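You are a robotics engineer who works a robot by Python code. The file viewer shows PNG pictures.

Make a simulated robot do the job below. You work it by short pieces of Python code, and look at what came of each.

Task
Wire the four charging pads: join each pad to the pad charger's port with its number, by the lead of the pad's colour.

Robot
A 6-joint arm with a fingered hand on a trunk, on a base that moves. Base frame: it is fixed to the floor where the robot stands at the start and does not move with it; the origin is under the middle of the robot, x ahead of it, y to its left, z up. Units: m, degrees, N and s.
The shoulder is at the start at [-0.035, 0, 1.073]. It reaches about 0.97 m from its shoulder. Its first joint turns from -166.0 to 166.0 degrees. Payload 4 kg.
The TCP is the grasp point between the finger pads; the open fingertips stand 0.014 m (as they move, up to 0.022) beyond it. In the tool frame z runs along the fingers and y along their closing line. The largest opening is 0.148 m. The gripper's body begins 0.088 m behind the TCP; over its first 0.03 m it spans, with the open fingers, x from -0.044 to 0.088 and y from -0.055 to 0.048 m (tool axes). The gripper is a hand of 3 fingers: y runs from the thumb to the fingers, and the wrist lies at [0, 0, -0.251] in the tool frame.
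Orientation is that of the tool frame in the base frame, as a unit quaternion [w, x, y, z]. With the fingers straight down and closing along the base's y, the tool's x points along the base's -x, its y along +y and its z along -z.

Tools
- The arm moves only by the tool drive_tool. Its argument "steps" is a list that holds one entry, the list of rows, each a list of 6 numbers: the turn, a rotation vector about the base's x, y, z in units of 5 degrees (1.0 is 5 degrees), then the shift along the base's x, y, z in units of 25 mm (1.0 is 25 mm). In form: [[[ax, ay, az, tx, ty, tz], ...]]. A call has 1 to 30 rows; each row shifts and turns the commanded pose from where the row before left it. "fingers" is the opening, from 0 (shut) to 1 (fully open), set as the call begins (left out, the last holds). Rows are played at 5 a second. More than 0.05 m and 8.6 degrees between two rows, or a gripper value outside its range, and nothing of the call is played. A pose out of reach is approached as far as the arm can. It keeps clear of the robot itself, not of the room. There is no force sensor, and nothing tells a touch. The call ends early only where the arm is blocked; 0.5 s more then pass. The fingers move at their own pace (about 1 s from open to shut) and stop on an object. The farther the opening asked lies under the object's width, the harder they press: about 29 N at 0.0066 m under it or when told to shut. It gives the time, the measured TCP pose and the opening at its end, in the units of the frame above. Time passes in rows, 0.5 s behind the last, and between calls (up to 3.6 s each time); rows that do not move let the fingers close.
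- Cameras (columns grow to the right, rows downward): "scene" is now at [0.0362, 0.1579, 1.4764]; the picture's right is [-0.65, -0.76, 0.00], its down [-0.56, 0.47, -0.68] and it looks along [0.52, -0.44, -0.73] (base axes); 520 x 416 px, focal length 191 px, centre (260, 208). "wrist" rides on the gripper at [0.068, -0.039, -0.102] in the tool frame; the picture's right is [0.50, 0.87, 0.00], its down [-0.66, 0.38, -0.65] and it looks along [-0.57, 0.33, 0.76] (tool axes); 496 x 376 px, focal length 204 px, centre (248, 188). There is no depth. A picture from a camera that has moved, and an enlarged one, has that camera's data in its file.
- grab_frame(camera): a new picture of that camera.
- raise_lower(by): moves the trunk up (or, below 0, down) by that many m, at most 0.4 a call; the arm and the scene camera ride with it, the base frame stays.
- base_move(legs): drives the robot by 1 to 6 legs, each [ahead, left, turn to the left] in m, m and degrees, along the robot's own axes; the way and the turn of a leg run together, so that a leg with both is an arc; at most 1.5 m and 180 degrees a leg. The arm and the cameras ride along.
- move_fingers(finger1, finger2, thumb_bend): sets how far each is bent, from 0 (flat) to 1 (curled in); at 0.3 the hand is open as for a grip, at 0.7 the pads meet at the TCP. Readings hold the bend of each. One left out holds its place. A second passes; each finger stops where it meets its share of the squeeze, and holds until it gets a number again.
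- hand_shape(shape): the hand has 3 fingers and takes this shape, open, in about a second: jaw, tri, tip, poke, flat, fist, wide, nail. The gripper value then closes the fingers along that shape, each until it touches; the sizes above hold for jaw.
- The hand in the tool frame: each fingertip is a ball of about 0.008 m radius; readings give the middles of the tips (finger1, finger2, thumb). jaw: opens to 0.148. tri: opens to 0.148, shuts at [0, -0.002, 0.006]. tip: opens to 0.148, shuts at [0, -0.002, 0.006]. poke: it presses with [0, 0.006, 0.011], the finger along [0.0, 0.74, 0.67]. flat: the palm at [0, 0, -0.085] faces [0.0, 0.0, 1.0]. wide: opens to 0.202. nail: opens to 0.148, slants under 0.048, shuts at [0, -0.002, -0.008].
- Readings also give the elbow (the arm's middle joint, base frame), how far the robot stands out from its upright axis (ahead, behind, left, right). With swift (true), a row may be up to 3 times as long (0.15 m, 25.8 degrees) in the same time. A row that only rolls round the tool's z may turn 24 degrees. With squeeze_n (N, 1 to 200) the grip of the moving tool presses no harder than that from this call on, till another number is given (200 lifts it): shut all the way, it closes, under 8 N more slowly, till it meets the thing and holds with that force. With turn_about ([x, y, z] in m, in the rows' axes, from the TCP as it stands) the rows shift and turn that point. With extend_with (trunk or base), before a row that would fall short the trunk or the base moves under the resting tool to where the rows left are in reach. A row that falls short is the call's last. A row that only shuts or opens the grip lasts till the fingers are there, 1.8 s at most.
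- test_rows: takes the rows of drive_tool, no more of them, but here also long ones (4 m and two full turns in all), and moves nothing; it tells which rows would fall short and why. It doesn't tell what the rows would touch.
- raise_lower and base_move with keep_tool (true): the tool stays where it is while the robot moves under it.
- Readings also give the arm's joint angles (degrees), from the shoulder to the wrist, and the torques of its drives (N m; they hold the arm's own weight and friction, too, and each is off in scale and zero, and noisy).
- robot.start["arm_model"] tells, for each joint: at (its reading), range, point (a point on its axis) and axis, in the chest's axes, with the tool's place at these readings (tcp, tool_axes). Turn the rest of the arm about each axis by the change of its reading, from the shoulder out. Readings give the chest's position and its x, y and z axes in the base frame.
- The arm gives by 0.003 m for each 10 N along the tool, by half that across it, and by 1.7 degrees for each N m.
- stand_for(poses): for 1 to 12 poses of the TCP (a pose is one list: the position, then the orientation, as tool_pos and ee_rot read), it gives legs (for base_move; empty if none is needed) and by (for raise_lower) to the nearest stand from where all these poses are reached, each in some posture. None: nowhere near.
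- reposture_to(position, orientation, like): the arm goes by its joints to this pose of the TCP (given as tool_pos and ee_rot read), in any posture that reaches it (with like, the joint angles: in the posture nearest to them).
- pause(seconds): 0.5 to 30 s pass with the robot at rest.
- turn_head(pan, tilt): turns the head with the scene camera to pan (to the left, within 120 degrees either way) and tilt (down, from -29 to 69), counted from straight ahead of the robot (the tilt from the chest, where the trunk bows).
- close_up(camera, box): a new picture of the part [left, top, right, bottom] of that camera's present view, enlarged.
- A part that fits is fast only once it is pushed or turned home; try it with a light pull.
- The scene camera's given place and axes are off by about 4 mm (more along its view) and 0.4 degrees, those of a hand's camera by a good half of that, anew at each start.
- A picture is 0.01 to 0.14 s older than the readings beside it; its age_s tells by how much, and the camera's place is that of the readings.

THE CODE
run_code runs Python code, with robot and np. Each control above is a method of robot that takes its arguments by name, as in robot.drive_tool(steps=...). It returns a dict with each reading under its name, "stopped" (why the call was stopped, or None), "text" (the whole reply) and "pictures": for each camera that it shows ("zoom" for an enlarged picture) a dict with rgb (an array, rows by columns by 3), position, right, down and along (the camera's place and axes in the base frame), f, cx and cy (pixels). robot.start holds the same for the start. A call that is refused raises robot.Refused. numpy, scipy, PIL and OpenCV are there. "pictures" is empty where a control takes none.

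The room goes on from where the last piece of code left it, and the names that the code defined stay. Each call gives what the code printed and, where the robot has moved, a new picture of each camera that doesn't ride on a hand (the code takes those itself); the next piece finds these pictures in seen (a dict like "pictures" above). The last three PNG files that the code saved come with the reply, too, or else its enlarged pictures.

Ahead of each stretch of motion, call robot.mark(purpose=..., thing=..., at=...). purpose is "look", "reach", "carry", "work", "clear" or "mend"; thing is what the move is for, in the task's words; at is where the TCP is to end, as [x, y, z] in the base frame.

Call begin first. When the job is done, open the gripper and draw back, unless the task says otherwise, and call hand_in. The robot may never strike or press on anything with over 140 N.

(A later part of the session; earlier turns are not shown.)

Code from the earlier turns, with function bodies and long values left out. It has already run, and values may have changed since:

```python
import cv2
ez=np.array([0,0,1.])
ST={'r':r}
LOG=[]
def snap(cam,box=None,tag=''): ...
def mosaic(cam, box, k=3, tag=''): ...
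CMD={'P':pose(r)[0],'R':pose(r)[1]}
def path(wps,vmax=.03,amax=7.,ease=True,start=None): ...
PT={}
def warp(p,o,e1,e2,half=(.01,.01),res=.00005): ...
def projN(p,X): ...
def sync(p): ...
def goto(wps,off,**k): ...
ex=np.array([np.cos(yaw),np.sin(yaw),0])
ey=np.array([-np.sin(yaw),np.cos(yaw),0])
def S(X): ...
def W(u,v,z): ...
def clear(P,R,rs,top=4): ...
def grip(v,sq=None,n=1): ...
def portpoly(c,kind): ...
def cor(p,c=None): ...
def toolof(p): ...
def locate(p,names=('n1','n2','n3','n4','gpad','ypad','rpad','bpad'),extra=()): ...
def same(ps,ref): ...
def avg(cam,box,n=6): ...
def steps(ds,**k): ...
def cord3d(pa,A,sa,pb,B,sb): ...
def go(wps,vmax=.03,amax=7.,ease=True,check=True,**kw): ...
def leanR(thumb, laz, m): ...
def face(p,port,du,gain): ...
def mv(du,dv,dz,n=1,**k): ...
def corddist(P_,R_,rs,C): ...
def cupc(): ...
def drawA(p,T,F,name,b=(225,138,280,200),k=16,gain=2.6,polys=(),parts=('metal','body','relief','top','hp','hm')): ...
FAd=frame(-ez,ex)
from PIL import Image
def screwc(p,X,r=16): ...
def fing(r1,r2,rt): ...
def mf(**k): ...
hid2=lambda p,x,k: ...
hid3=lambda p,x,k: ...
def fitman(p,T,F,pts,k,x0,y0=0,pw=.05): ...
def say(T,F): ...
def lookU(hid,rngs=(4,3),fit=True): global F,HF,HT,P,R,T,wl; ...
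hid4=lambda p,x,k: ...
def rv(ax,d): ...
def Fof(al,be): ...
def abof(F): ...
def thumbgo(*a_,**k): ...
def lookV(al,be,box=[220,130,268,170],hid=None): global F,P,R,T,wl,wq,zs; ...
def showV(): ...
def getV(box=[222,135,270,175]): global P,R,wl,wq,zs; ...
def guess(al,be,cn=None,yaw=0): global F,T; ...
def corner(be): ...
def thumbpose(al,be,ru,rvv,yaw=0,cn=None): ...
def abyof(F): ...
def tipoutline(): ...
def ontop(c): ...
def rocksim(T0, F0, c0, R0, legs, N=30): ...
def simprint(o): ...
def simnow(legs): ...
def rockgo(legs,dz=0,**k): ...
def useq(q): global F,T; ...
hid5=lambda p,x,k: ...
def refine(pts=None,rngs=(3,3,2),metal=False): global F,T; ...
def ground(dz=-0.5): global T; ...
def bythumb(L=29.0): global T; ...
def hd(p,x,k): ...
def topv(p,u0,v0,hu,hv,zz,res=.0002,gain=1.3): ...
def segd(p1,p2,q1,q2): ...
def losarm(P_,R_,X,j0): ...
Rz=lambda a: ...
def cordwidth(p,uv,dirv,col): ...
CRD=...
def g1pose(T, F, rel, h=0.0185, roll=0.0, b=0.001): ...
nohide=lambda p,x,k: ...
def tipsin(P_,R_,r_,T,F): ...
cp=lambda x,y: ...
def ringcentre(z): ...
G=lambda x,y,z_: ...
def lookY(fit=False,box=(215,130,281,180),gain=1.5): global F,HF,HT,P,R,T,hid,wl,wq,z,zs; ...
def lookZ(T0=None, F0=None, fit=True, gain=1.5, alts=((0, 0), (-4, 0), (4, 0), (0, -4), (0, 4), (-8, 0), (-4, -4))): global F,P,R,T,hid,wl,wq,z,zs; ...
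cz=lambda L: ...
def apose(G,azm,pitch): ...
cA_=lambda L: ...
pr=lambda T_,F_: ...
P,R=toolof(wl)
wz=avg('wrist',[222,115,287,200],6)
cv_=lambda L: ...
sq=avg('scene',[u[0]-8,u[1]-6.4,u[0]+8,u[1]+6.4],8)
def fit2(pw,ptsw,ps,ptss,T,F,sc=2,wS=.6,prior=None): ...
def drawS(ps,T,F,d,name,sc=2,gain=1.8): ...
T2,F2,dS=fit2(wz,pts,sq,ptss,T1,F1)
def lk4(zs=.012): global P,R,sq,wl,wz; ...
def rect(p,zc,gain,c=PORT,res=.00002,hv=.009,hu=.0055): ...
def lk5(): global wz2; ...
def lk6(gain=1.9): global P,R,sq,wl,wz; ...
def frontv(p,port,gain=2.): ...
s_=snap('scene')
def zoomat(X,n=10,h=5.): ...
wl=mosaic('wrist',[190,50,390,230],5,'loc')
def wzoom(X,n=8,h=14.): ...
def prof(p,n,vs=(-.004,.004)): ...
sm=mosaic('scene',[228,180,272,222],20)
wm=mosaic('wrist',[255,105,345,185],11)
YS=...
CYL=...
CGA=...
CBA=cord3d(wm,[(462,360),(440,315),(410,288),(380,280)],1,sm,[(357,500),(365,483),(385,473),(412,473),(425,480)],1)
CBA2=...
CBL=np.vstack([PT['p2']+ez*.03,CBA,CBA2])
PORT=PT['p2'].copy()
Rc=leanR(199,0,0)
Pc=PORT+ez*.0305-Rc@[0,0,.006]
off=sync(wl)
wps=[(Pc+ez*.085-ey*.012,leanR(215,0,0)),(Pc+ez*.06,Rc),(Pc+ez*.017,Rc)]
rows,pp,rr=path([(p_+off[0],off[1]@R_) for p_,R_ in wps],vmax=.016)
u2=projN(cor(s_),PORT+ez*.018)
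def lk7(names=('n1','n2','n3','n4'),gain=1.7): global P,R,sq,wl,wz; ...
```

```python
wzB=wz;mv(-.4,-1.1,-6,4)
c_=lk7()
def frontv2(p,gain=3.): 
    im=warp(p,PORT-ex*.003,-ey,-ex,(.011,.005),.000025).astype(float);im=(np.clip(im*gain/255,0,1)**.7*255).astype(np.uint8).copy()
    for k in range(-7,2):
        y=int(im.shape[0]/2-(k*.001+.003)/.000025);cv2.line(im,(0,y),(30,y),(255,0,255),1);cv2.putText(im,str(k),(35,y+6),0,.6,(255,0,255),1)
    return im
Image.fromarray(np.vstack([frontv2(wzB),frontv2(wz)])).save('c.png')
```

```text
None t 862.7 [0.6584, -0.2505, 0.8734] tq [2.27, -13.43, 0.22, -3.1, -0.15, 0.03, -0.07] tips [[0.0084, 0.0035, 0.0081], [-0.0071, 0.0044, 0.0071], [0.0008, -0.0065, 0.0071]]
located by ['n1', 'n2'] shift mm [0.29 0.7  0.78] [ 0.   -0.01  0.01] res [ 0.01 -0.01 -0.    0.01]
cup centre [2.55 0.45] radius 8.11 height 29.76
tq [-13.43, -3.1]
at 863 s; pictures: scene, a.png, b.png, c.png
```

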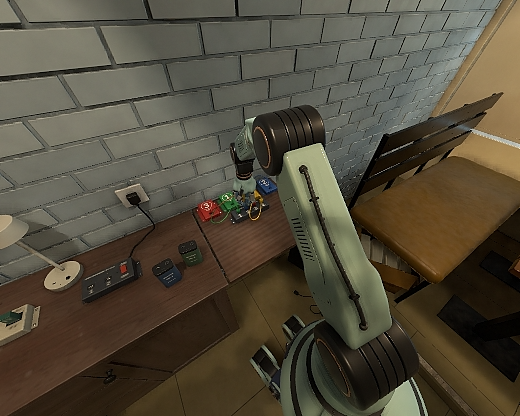

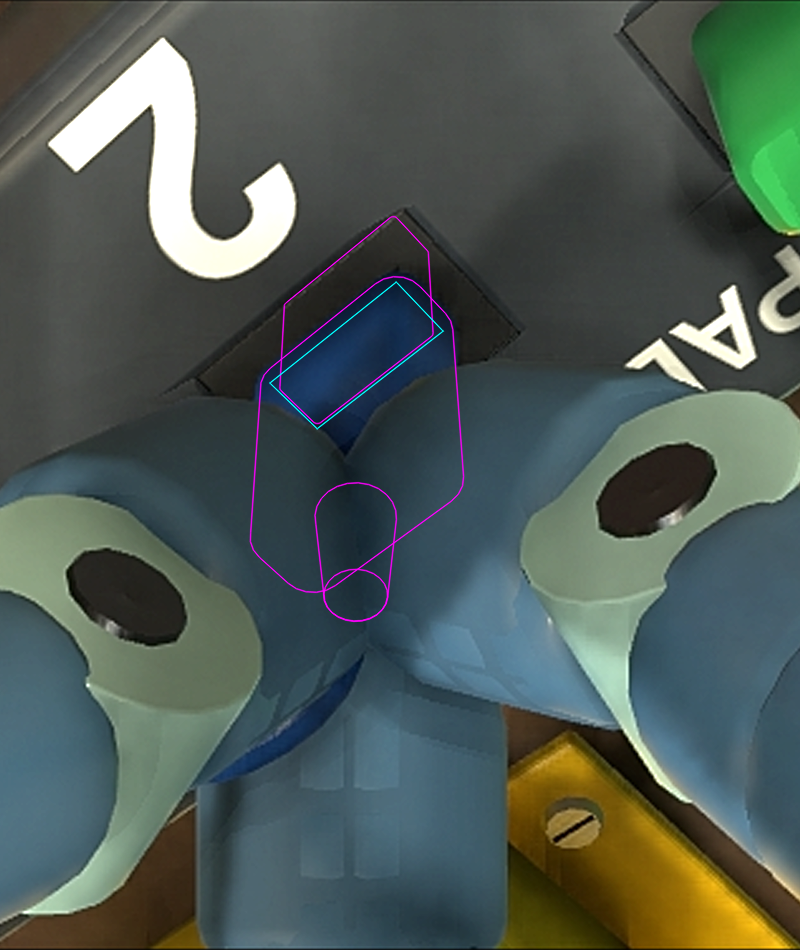

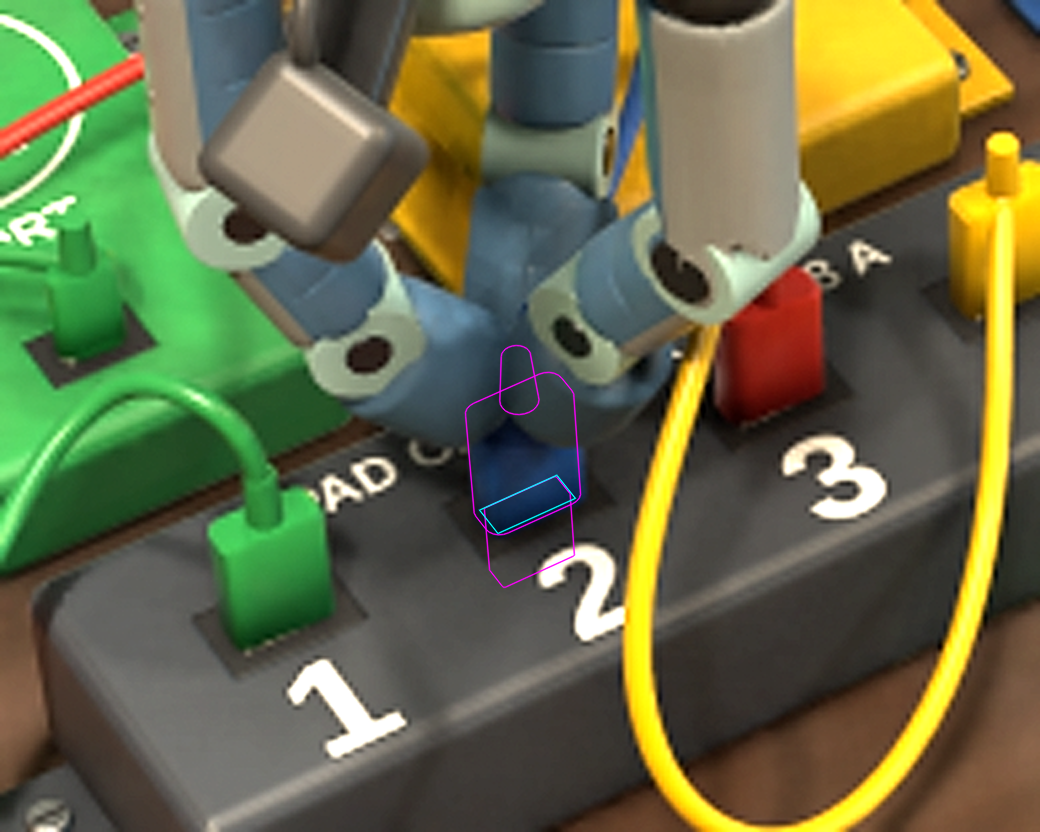

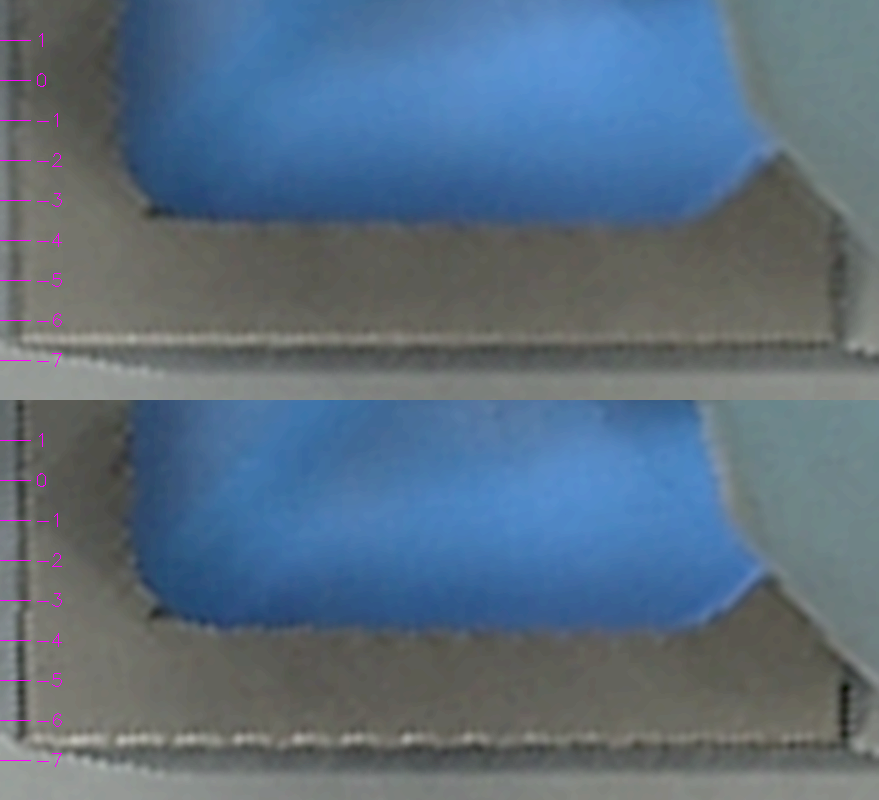

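```python
wzC=wz;mv(-1.2,0,-3,3)
c_=lk7()
Image.fromarray(np.vstack([frontv2(wzC),frontv2(wz)])).save('c.png')
```

```text
None t 863.5 [0.6567, -0.25, 0.8734] tq [1.95, -10.79, 0.12, -0.88, -0.24, 0.23, -0.05] tips [[0.0084, 0.0035, 0.0081], [-0.0071, 0.0044, 0.0071], [0.0008, -0.0065, 0.0071]]
located by ['n1', 'n2'] shift mm [-1.07  0.63 -0.01] [0.   0.01 0.01] res [-0.01 -0.02  0.01  0.02]
cup centre [1.18 0.52] radius 8.11 height 28.56
tq [-10.79, -0.88]
at 863 s; pictures: scene, a.png, b.png, c.png
```

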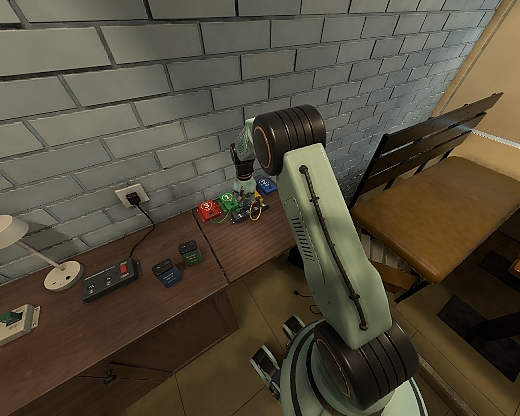

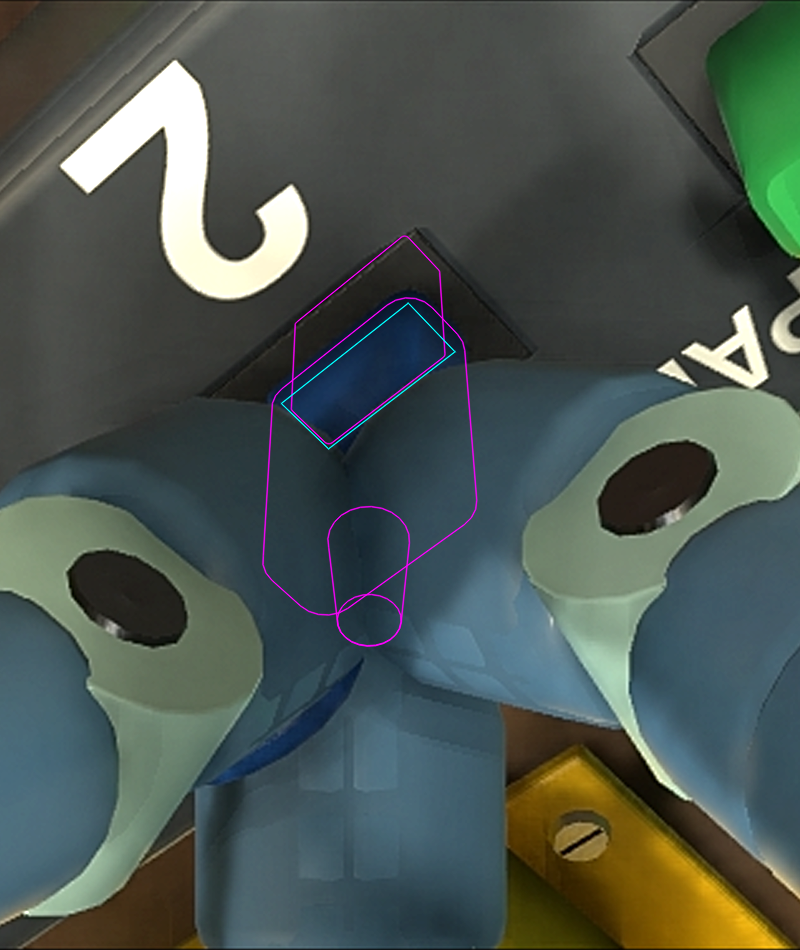

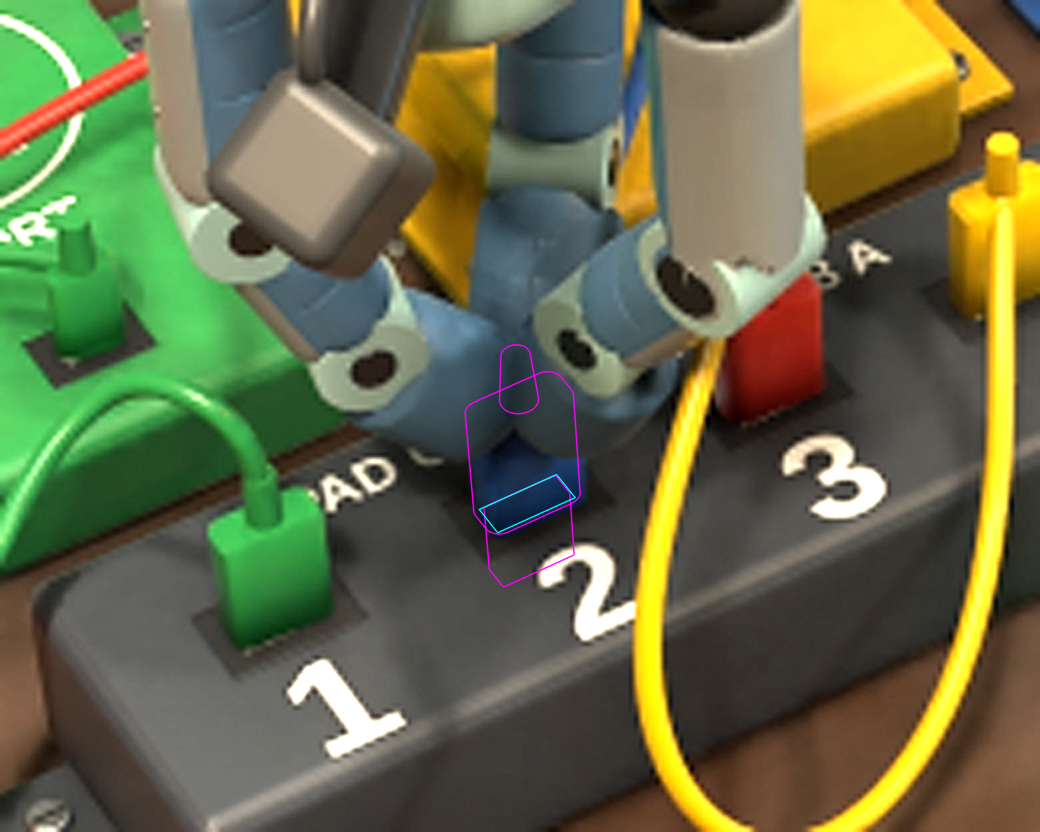

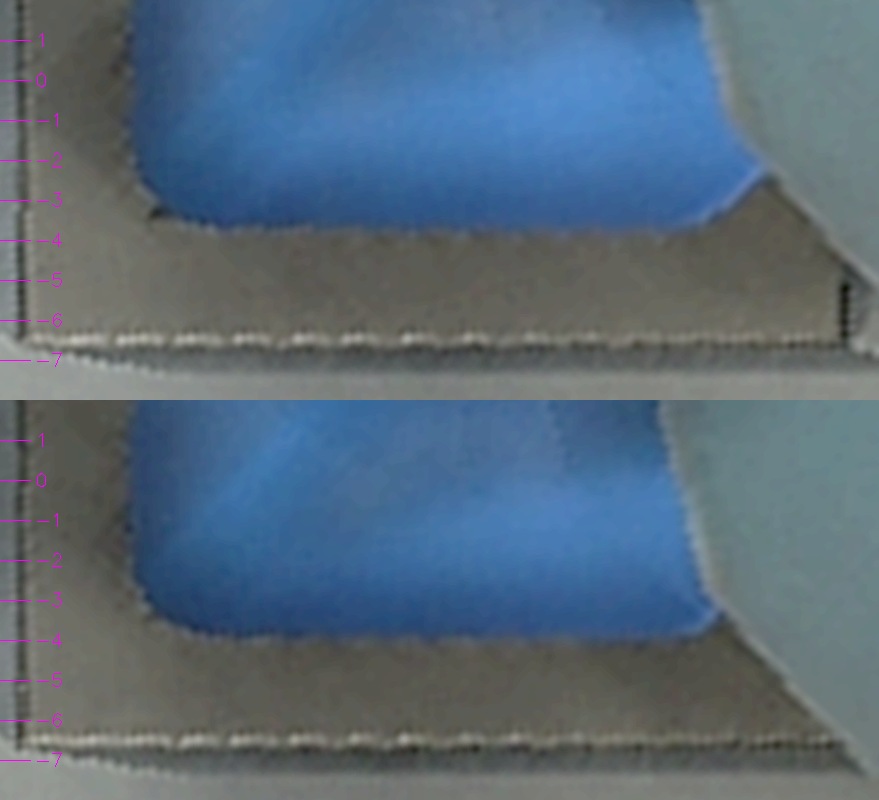

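```python
robot.mark(purpose='clear',thing='blue lead, USB-A plug',at=[float(x) for x in CMD['P']+ez*.1])
mv(0,0,6.5,2)
steps([ez*.001,ez*.001,ez*.002],fingers=.13)
go([(CMD['P']+ez*.02,CMD['R']),(CMD['P']+ez*.09,CMD['R'])],vmax=.016)
sm=mosaic('scene',[192,172,284,232],11);Image.fromarray(np.clip(sm['rgb']*1.5,0,255).astype(np.uint8)).save('a.png')
for i in range(3): snap('wrist');LOG.pop()
wl=mosaic('wrist',[130,50,330,230],5,'loc');Image.fromarray(np.clip(wl['rgb']*1.5,0,255).astype(np.uint8)).save('c.png')
```

```text
None t 864.0 [0.6573, -0.249, 0.8747] tq [1.37, -16.22, 0.24, -4.21, -0.2, 0.13, 0.05] tips [[0.0084, 0.0035, 0.0081], [-0.0069, 0.0027, 0.007], [0.0008, -0.0065, 0.0071]]
None t 865.1 [0.6559, -0.2498, 0.8742] tq [1.77, -20.31, 0.27, -6.66, 0.02, -0.06, 0.0] tips [[0.0161, 0.0094, 0.006], [-0.0146, 0.0092, 0.0051], [0.0, -0.0177, 0.0065]]
rows 6 t 866.8 pos [ 0.6558 -0.2483  0.963 ] err mm [ 1.  -0.6 -2.3] deg [ 0.01 -0.41 -0.24] j [17.7, 29.0, 0.0, 79.3, 3.4, 62.1, -30.3] tq [1.05, -19.44, 0.03, -7.31, 0.0, -0.02, 0.04] bend [0.64, 0.65, 0.65] tips [[0.0161, 0.0094, 0.006], [-0.0146, 0.0092, 0.0051], [0.0, -0.0177, 0.0065]]
at 867 s; pictures: scene, a.png, c.png
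```

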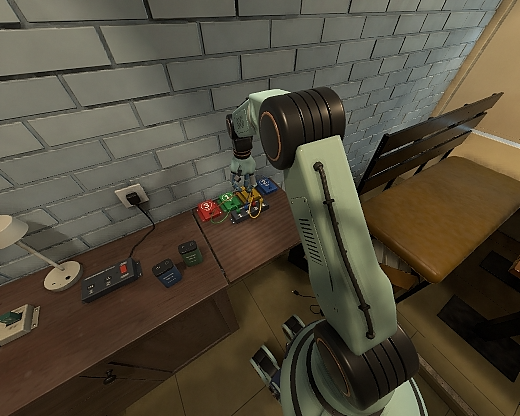

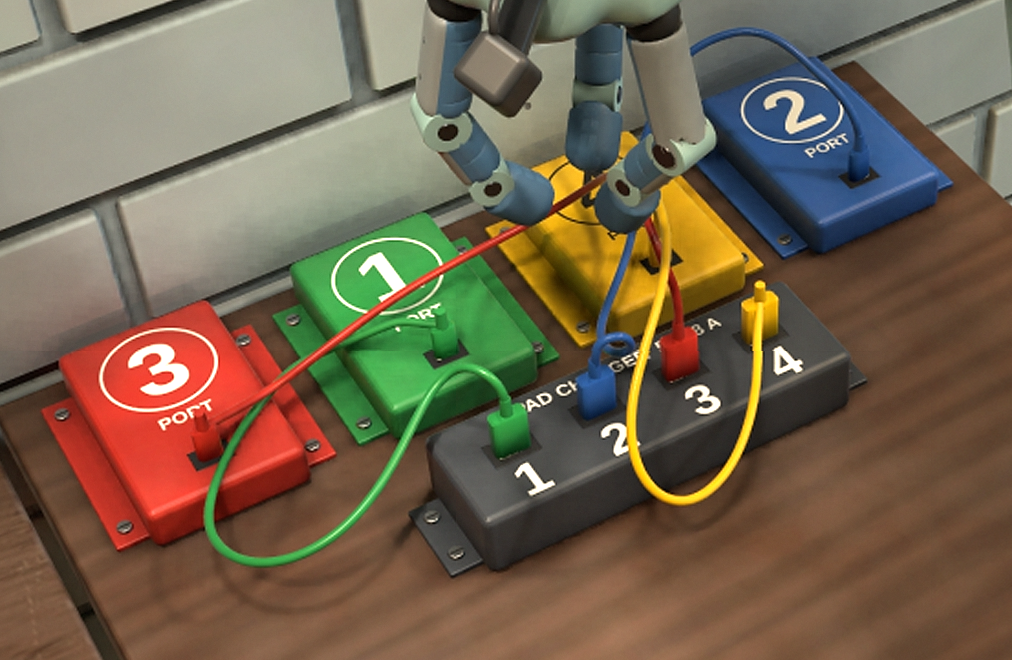

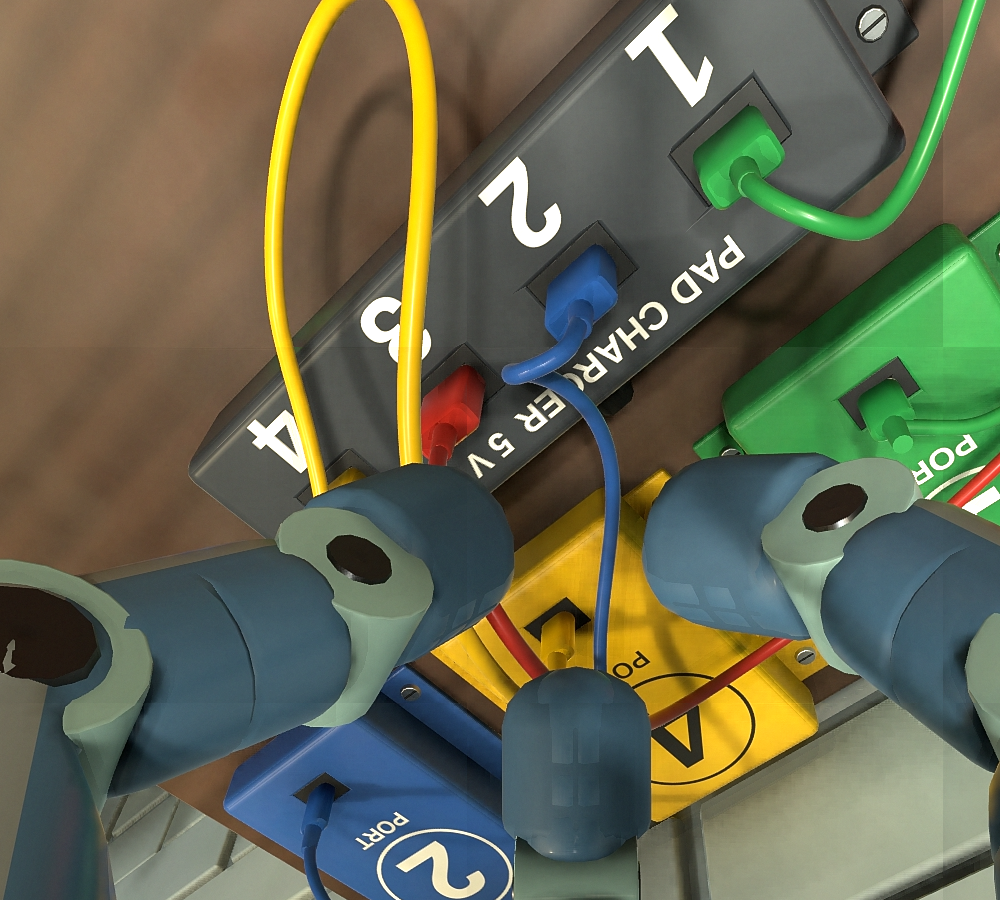

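```python
Pend=W(.52,-.15,1.0);Rend=leanR(215,0,0)
robot.mark(purpose='clear',thing='charging pads and pad charger',at=[float(x) for x in Pend])
go([(W(.65,-.158,.99),CMD['R']),(Pend,Rend)],vmax=.025,fingers=1.0)
s_=snap('scene')
ZA={n:zoomat(PT[n]+ez*.012) for n in('p1','p2','p3','p4')};ZC={n:zoomat(PT[n]+ez*.012) for n in('rpad','gpad','ypad','bpad')}
Image.fromarray(np.vstack([np.hstack([cv2.resize(face(ZA[n],PT[n],-.00375,1.9),None,fx=.5,fy=.5,interpolation=cv2.INTER_AREA) for n in('p1','p2','p3','p4')]),np.hstack([cv2.resize(face(ZC[n],PT[n],-.003,1.9),None,fx=.5,fy=.5,interpolation=cv2.INTER_AREA) for n in('rpad','gpad','ypad','bpad')])])).save('b.png')
sm=mosaic('scene',[192,172,284,232],11);Image.fromarray(np.clip(sm['rgb']*1.5,0,255).astype(np.uint8)).save('a.png')
for i in range(3): snap('wrist');LOG.pop()
w1=snap('wrist');Image.fromarray(cv2.resize(np.clip(w1['rgb']*1.4,0,255).astype(np.uint8),None,fx=2,fy=2,interpolation=cv2.INTER_CUBIC)).save('c.png')
```

```text
rows 7 t 868.9 pos [ 0.4951 -0.2218  0.9999] err mm [-0.3 -3.9 -0.1] deg [-0.04 -0.51 -0.12] j [21.2, 4.2, 0.0, 113.4, 4.6, 52.9, -50.8] tq [0.92, -11.67, 0.16, -6.64, -0.09, -0.03, 0.01] bend [0.3, 0.3, 0.3] tips [[0.071, 0.0407, 0.0062], [-0.0708, 0.0403, 0.006], [0.0006, -0.0816, 0.0061]]
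at 869 s; pictures: scene, b.png, a.png, c.png
```

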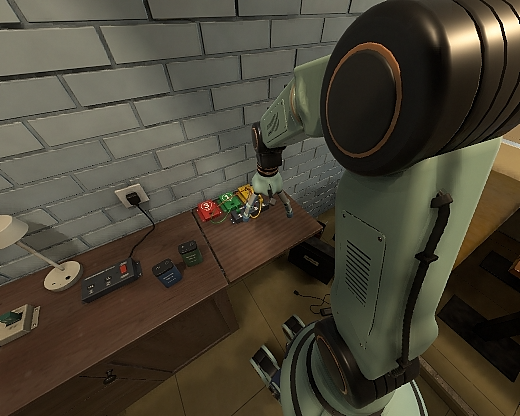

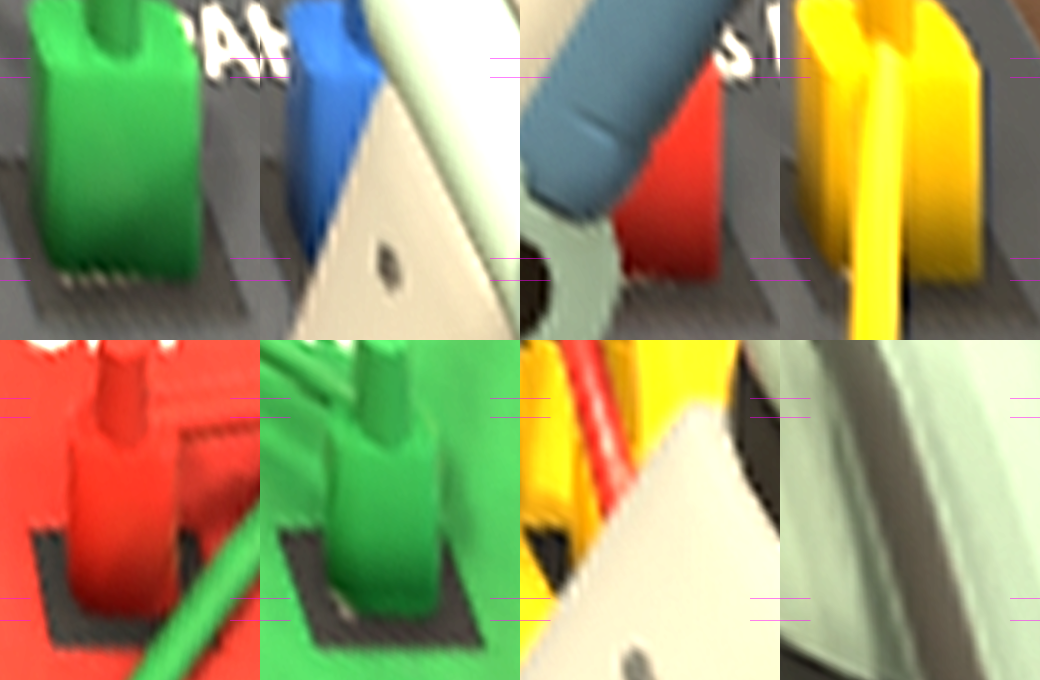

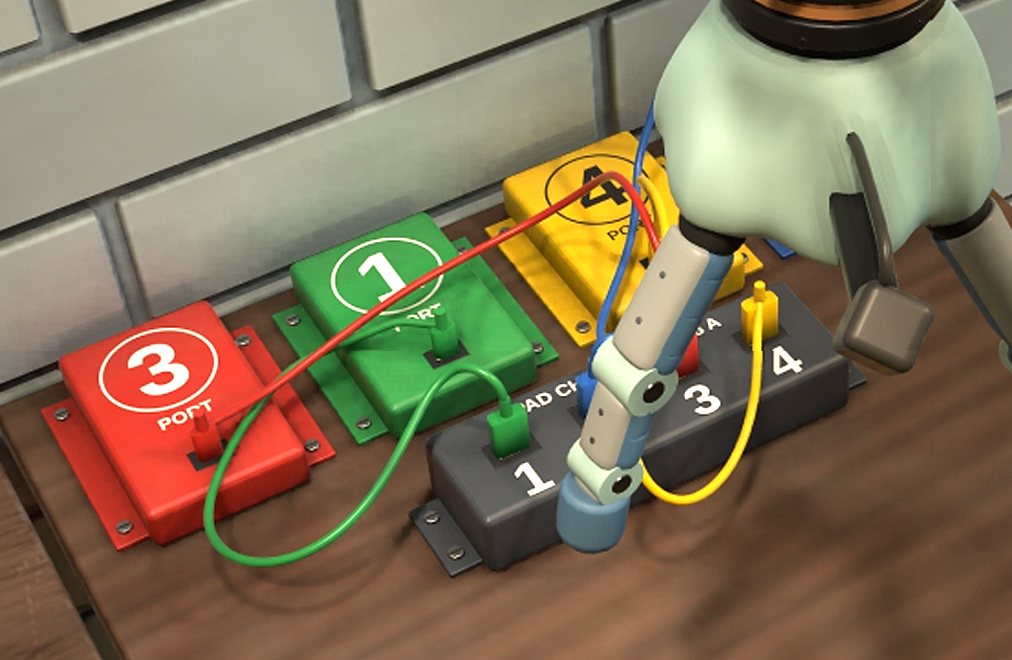

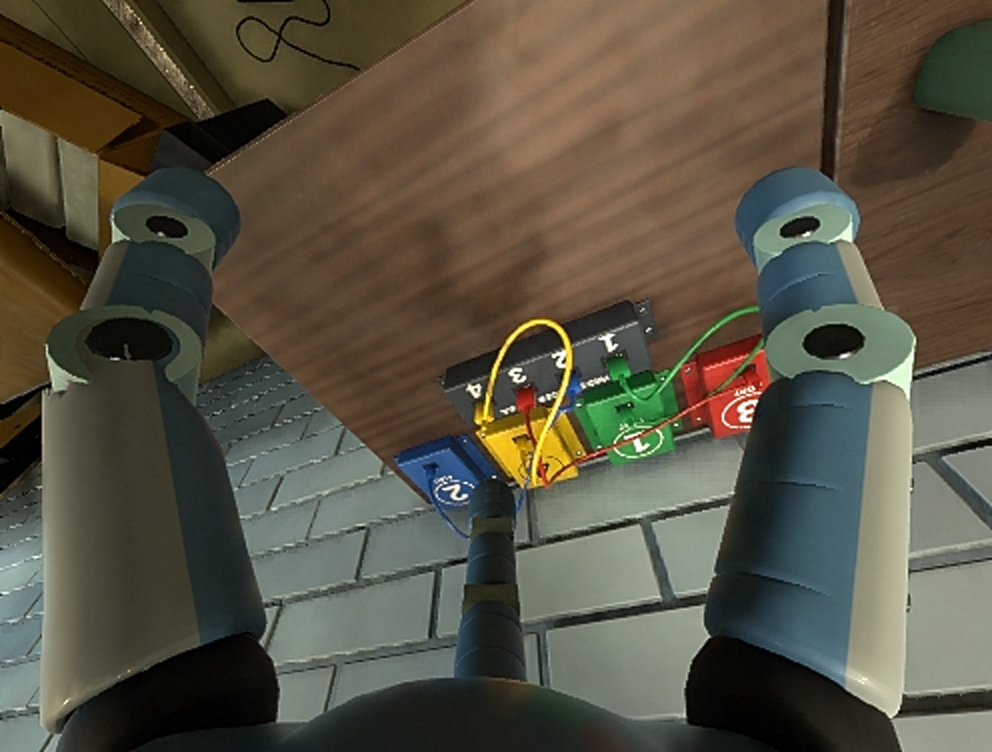

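```python
wl=mosaic('wrist',[195,135,390,275],5,'loc');Image.fromarray(np.clip(wl['rgb'][::-1,::-1]*1.6,0,255).astype(np.uint8)).save('a.png')
locate(wl)
WA={n:wzoom(PT[n]+ez*.012,h=12.) for n in('p1','p2','p3','p4','rpad','gpad','ypad','bpad')}
Image.fromarray(np.vstack([np.hstack([face(WA[n],PT[n],-.00375,1.9) for n in pr_]) for pr_ in(('p1','p2'),('p3','p4'))])).save('b.png')
Image.fromarray(np.vstack([np.hstack([face(WA[n],PT[n],-.003,1.9) for n in pr_]) for pr_ in(('rpad','gpad'),('ypad','bpad'))])).save('c.png')
```

```text
located by ['n1', 'n2', 'n3', 'n4', 'gpad', 'ypad'] shift mm [0.06 1.15 1.07] [-0.08  0.18 -0.07] res [-0.28 -0.07  0.69  0.18 -0.23 -0.01 -0.09  0.03 -0.   -0.1  -0.08 -0.02]
at 869 s; pictures: a.png, b.png, c.png
```

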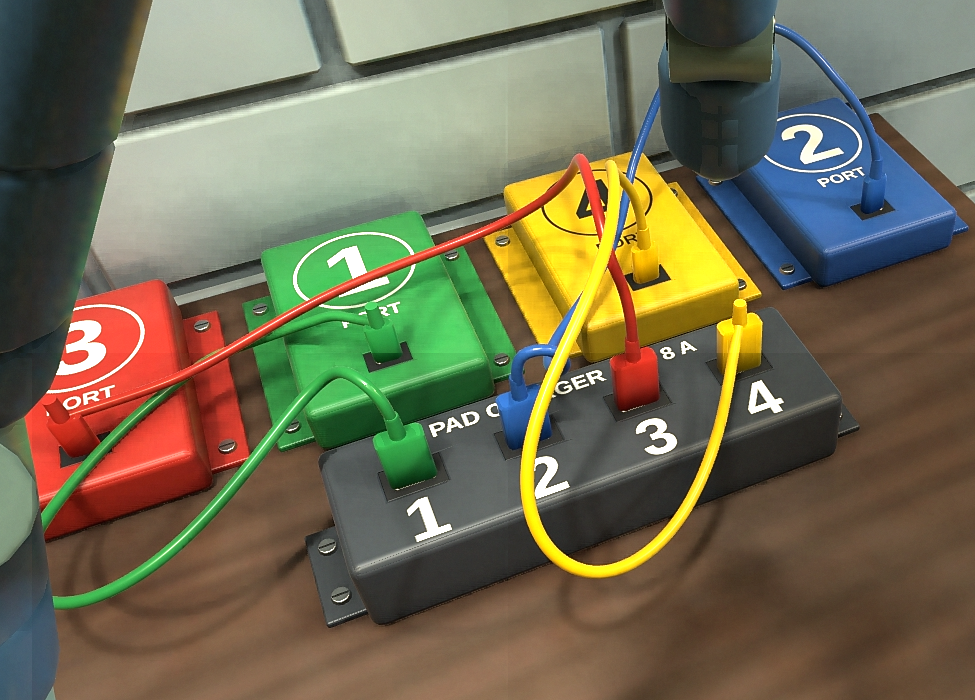

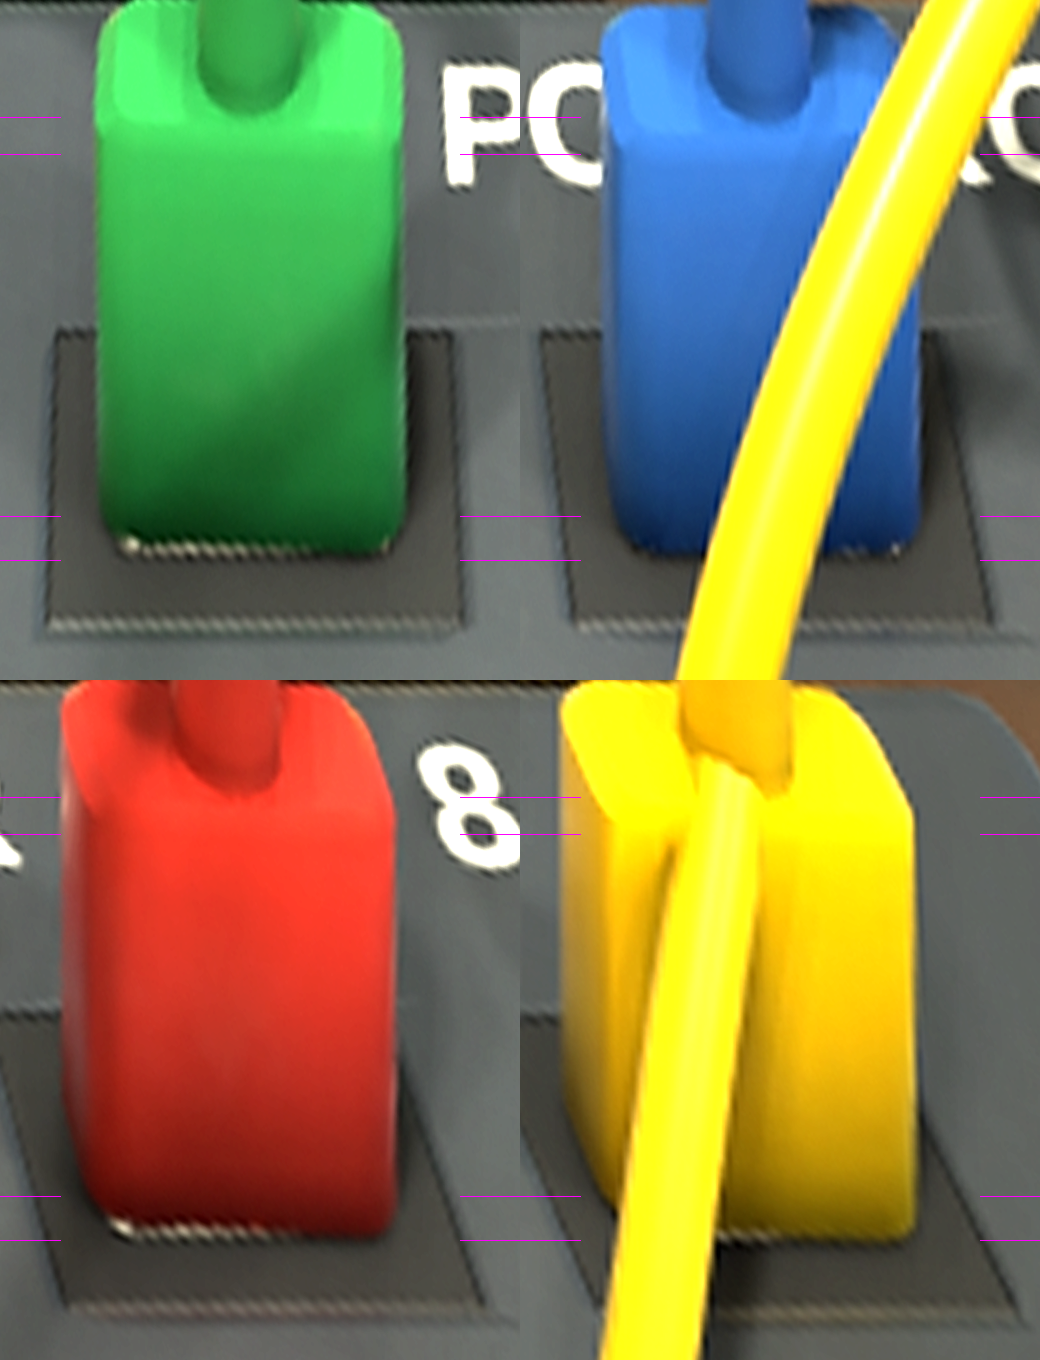

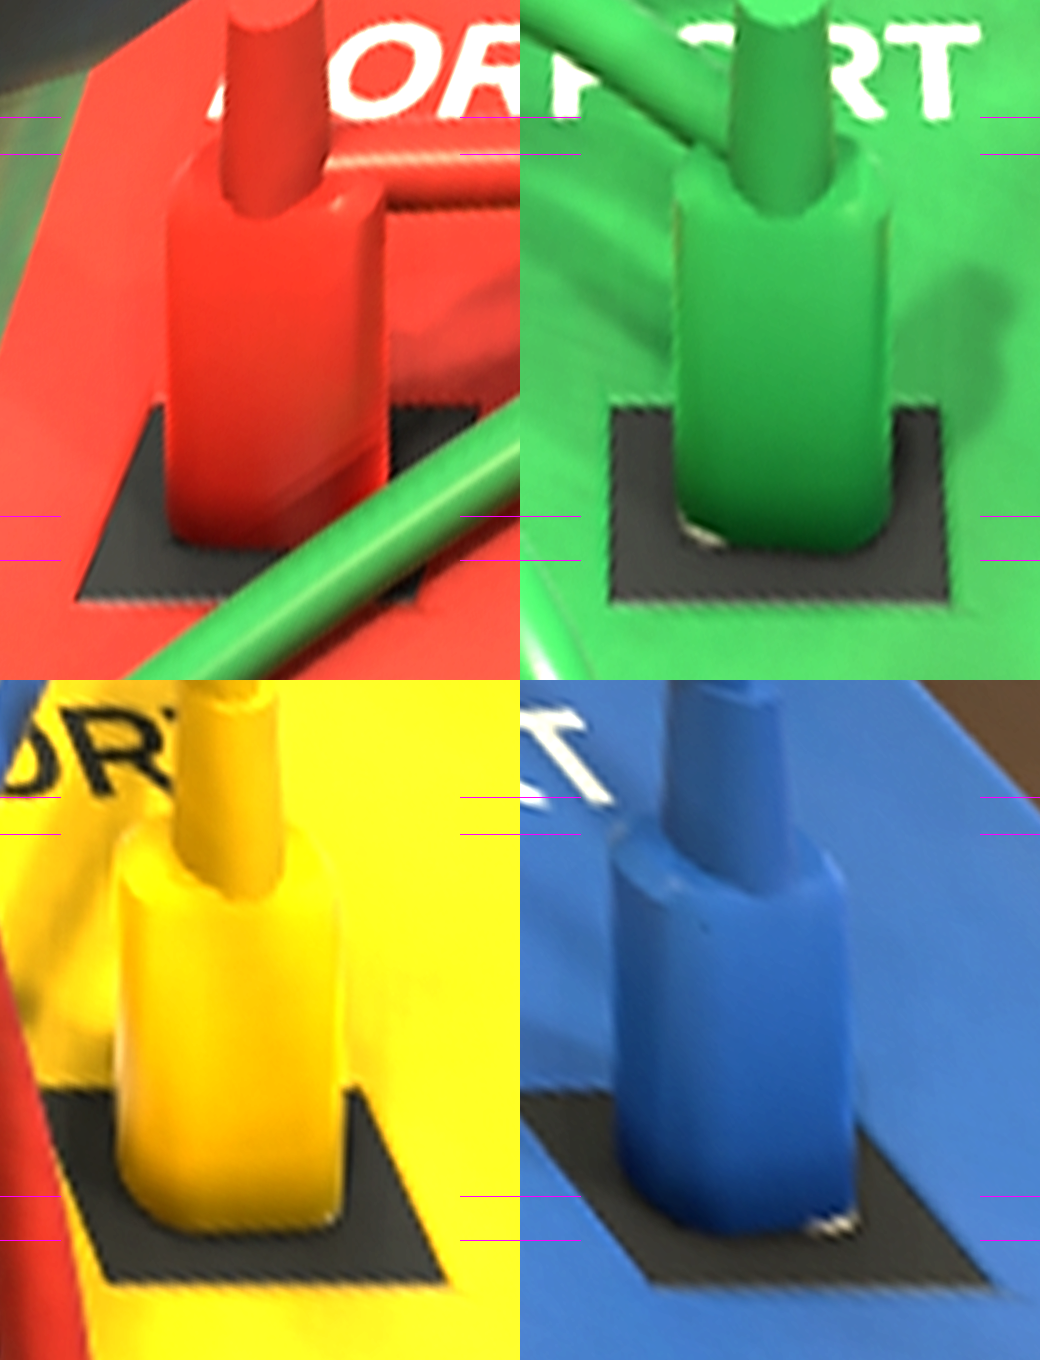

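```python
p0=dict(robot.start['pictures']['scene']);p0.setdefault('cam','scene');s1=snap('scene')
for k in('P','R','tips','t','tag'): p0.setdefault(k,s1[k] if k!='t' else 0.)
A_=[topv(p,.62,.2,.26,.62,.8038,res=.0012) for p in(p0,s1)]
Image.fromarray(np.vstack(A_)).save('a.png')
B_=[topv(p,.62,-.45,.3,.35,0.005,res=.0014,gain=2.0) for p in(p0,s1)]
Image.fromarray(np.hstack(B_)).save('b.png')
```

```text
at 869 s; pictures: a.png, b.png
```

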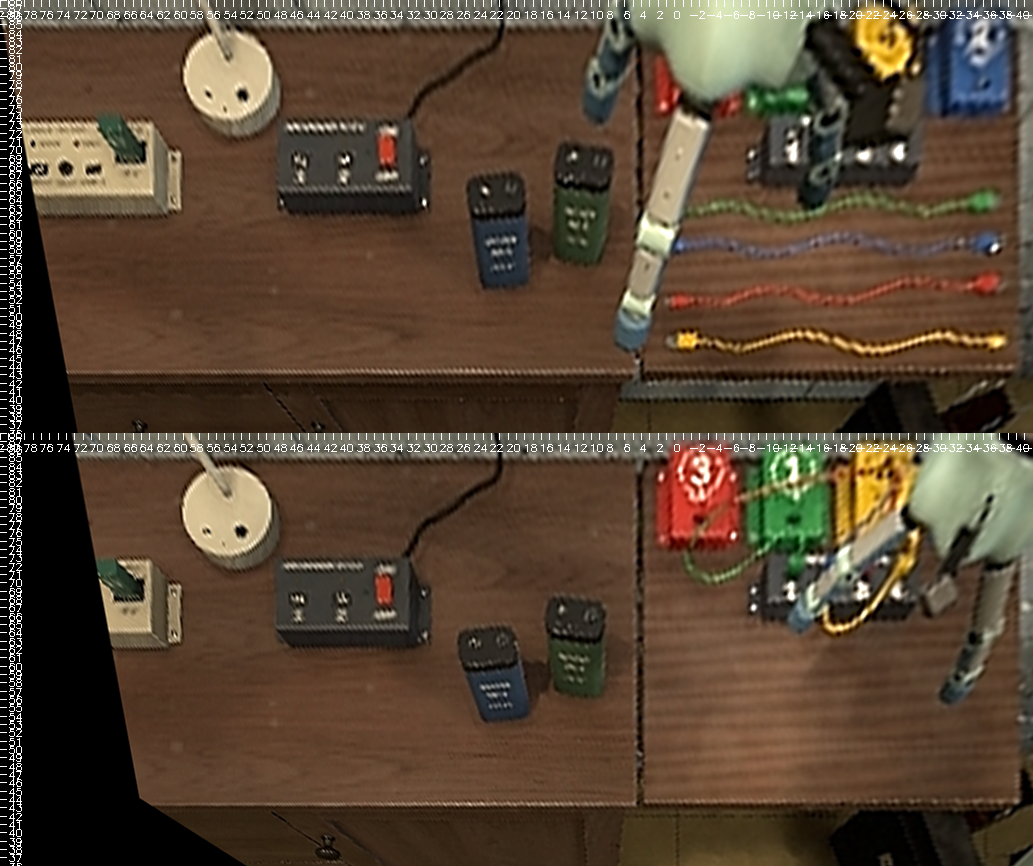

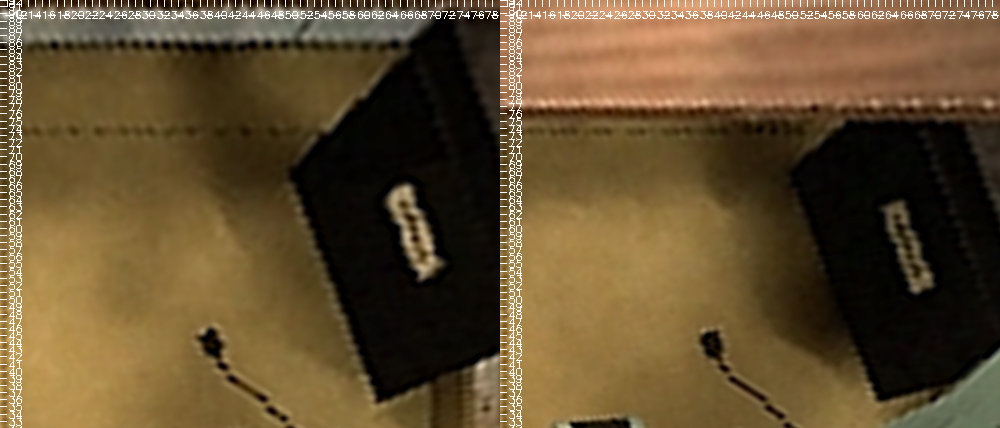

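Request:
hand_in()

```text
Handed in.
```

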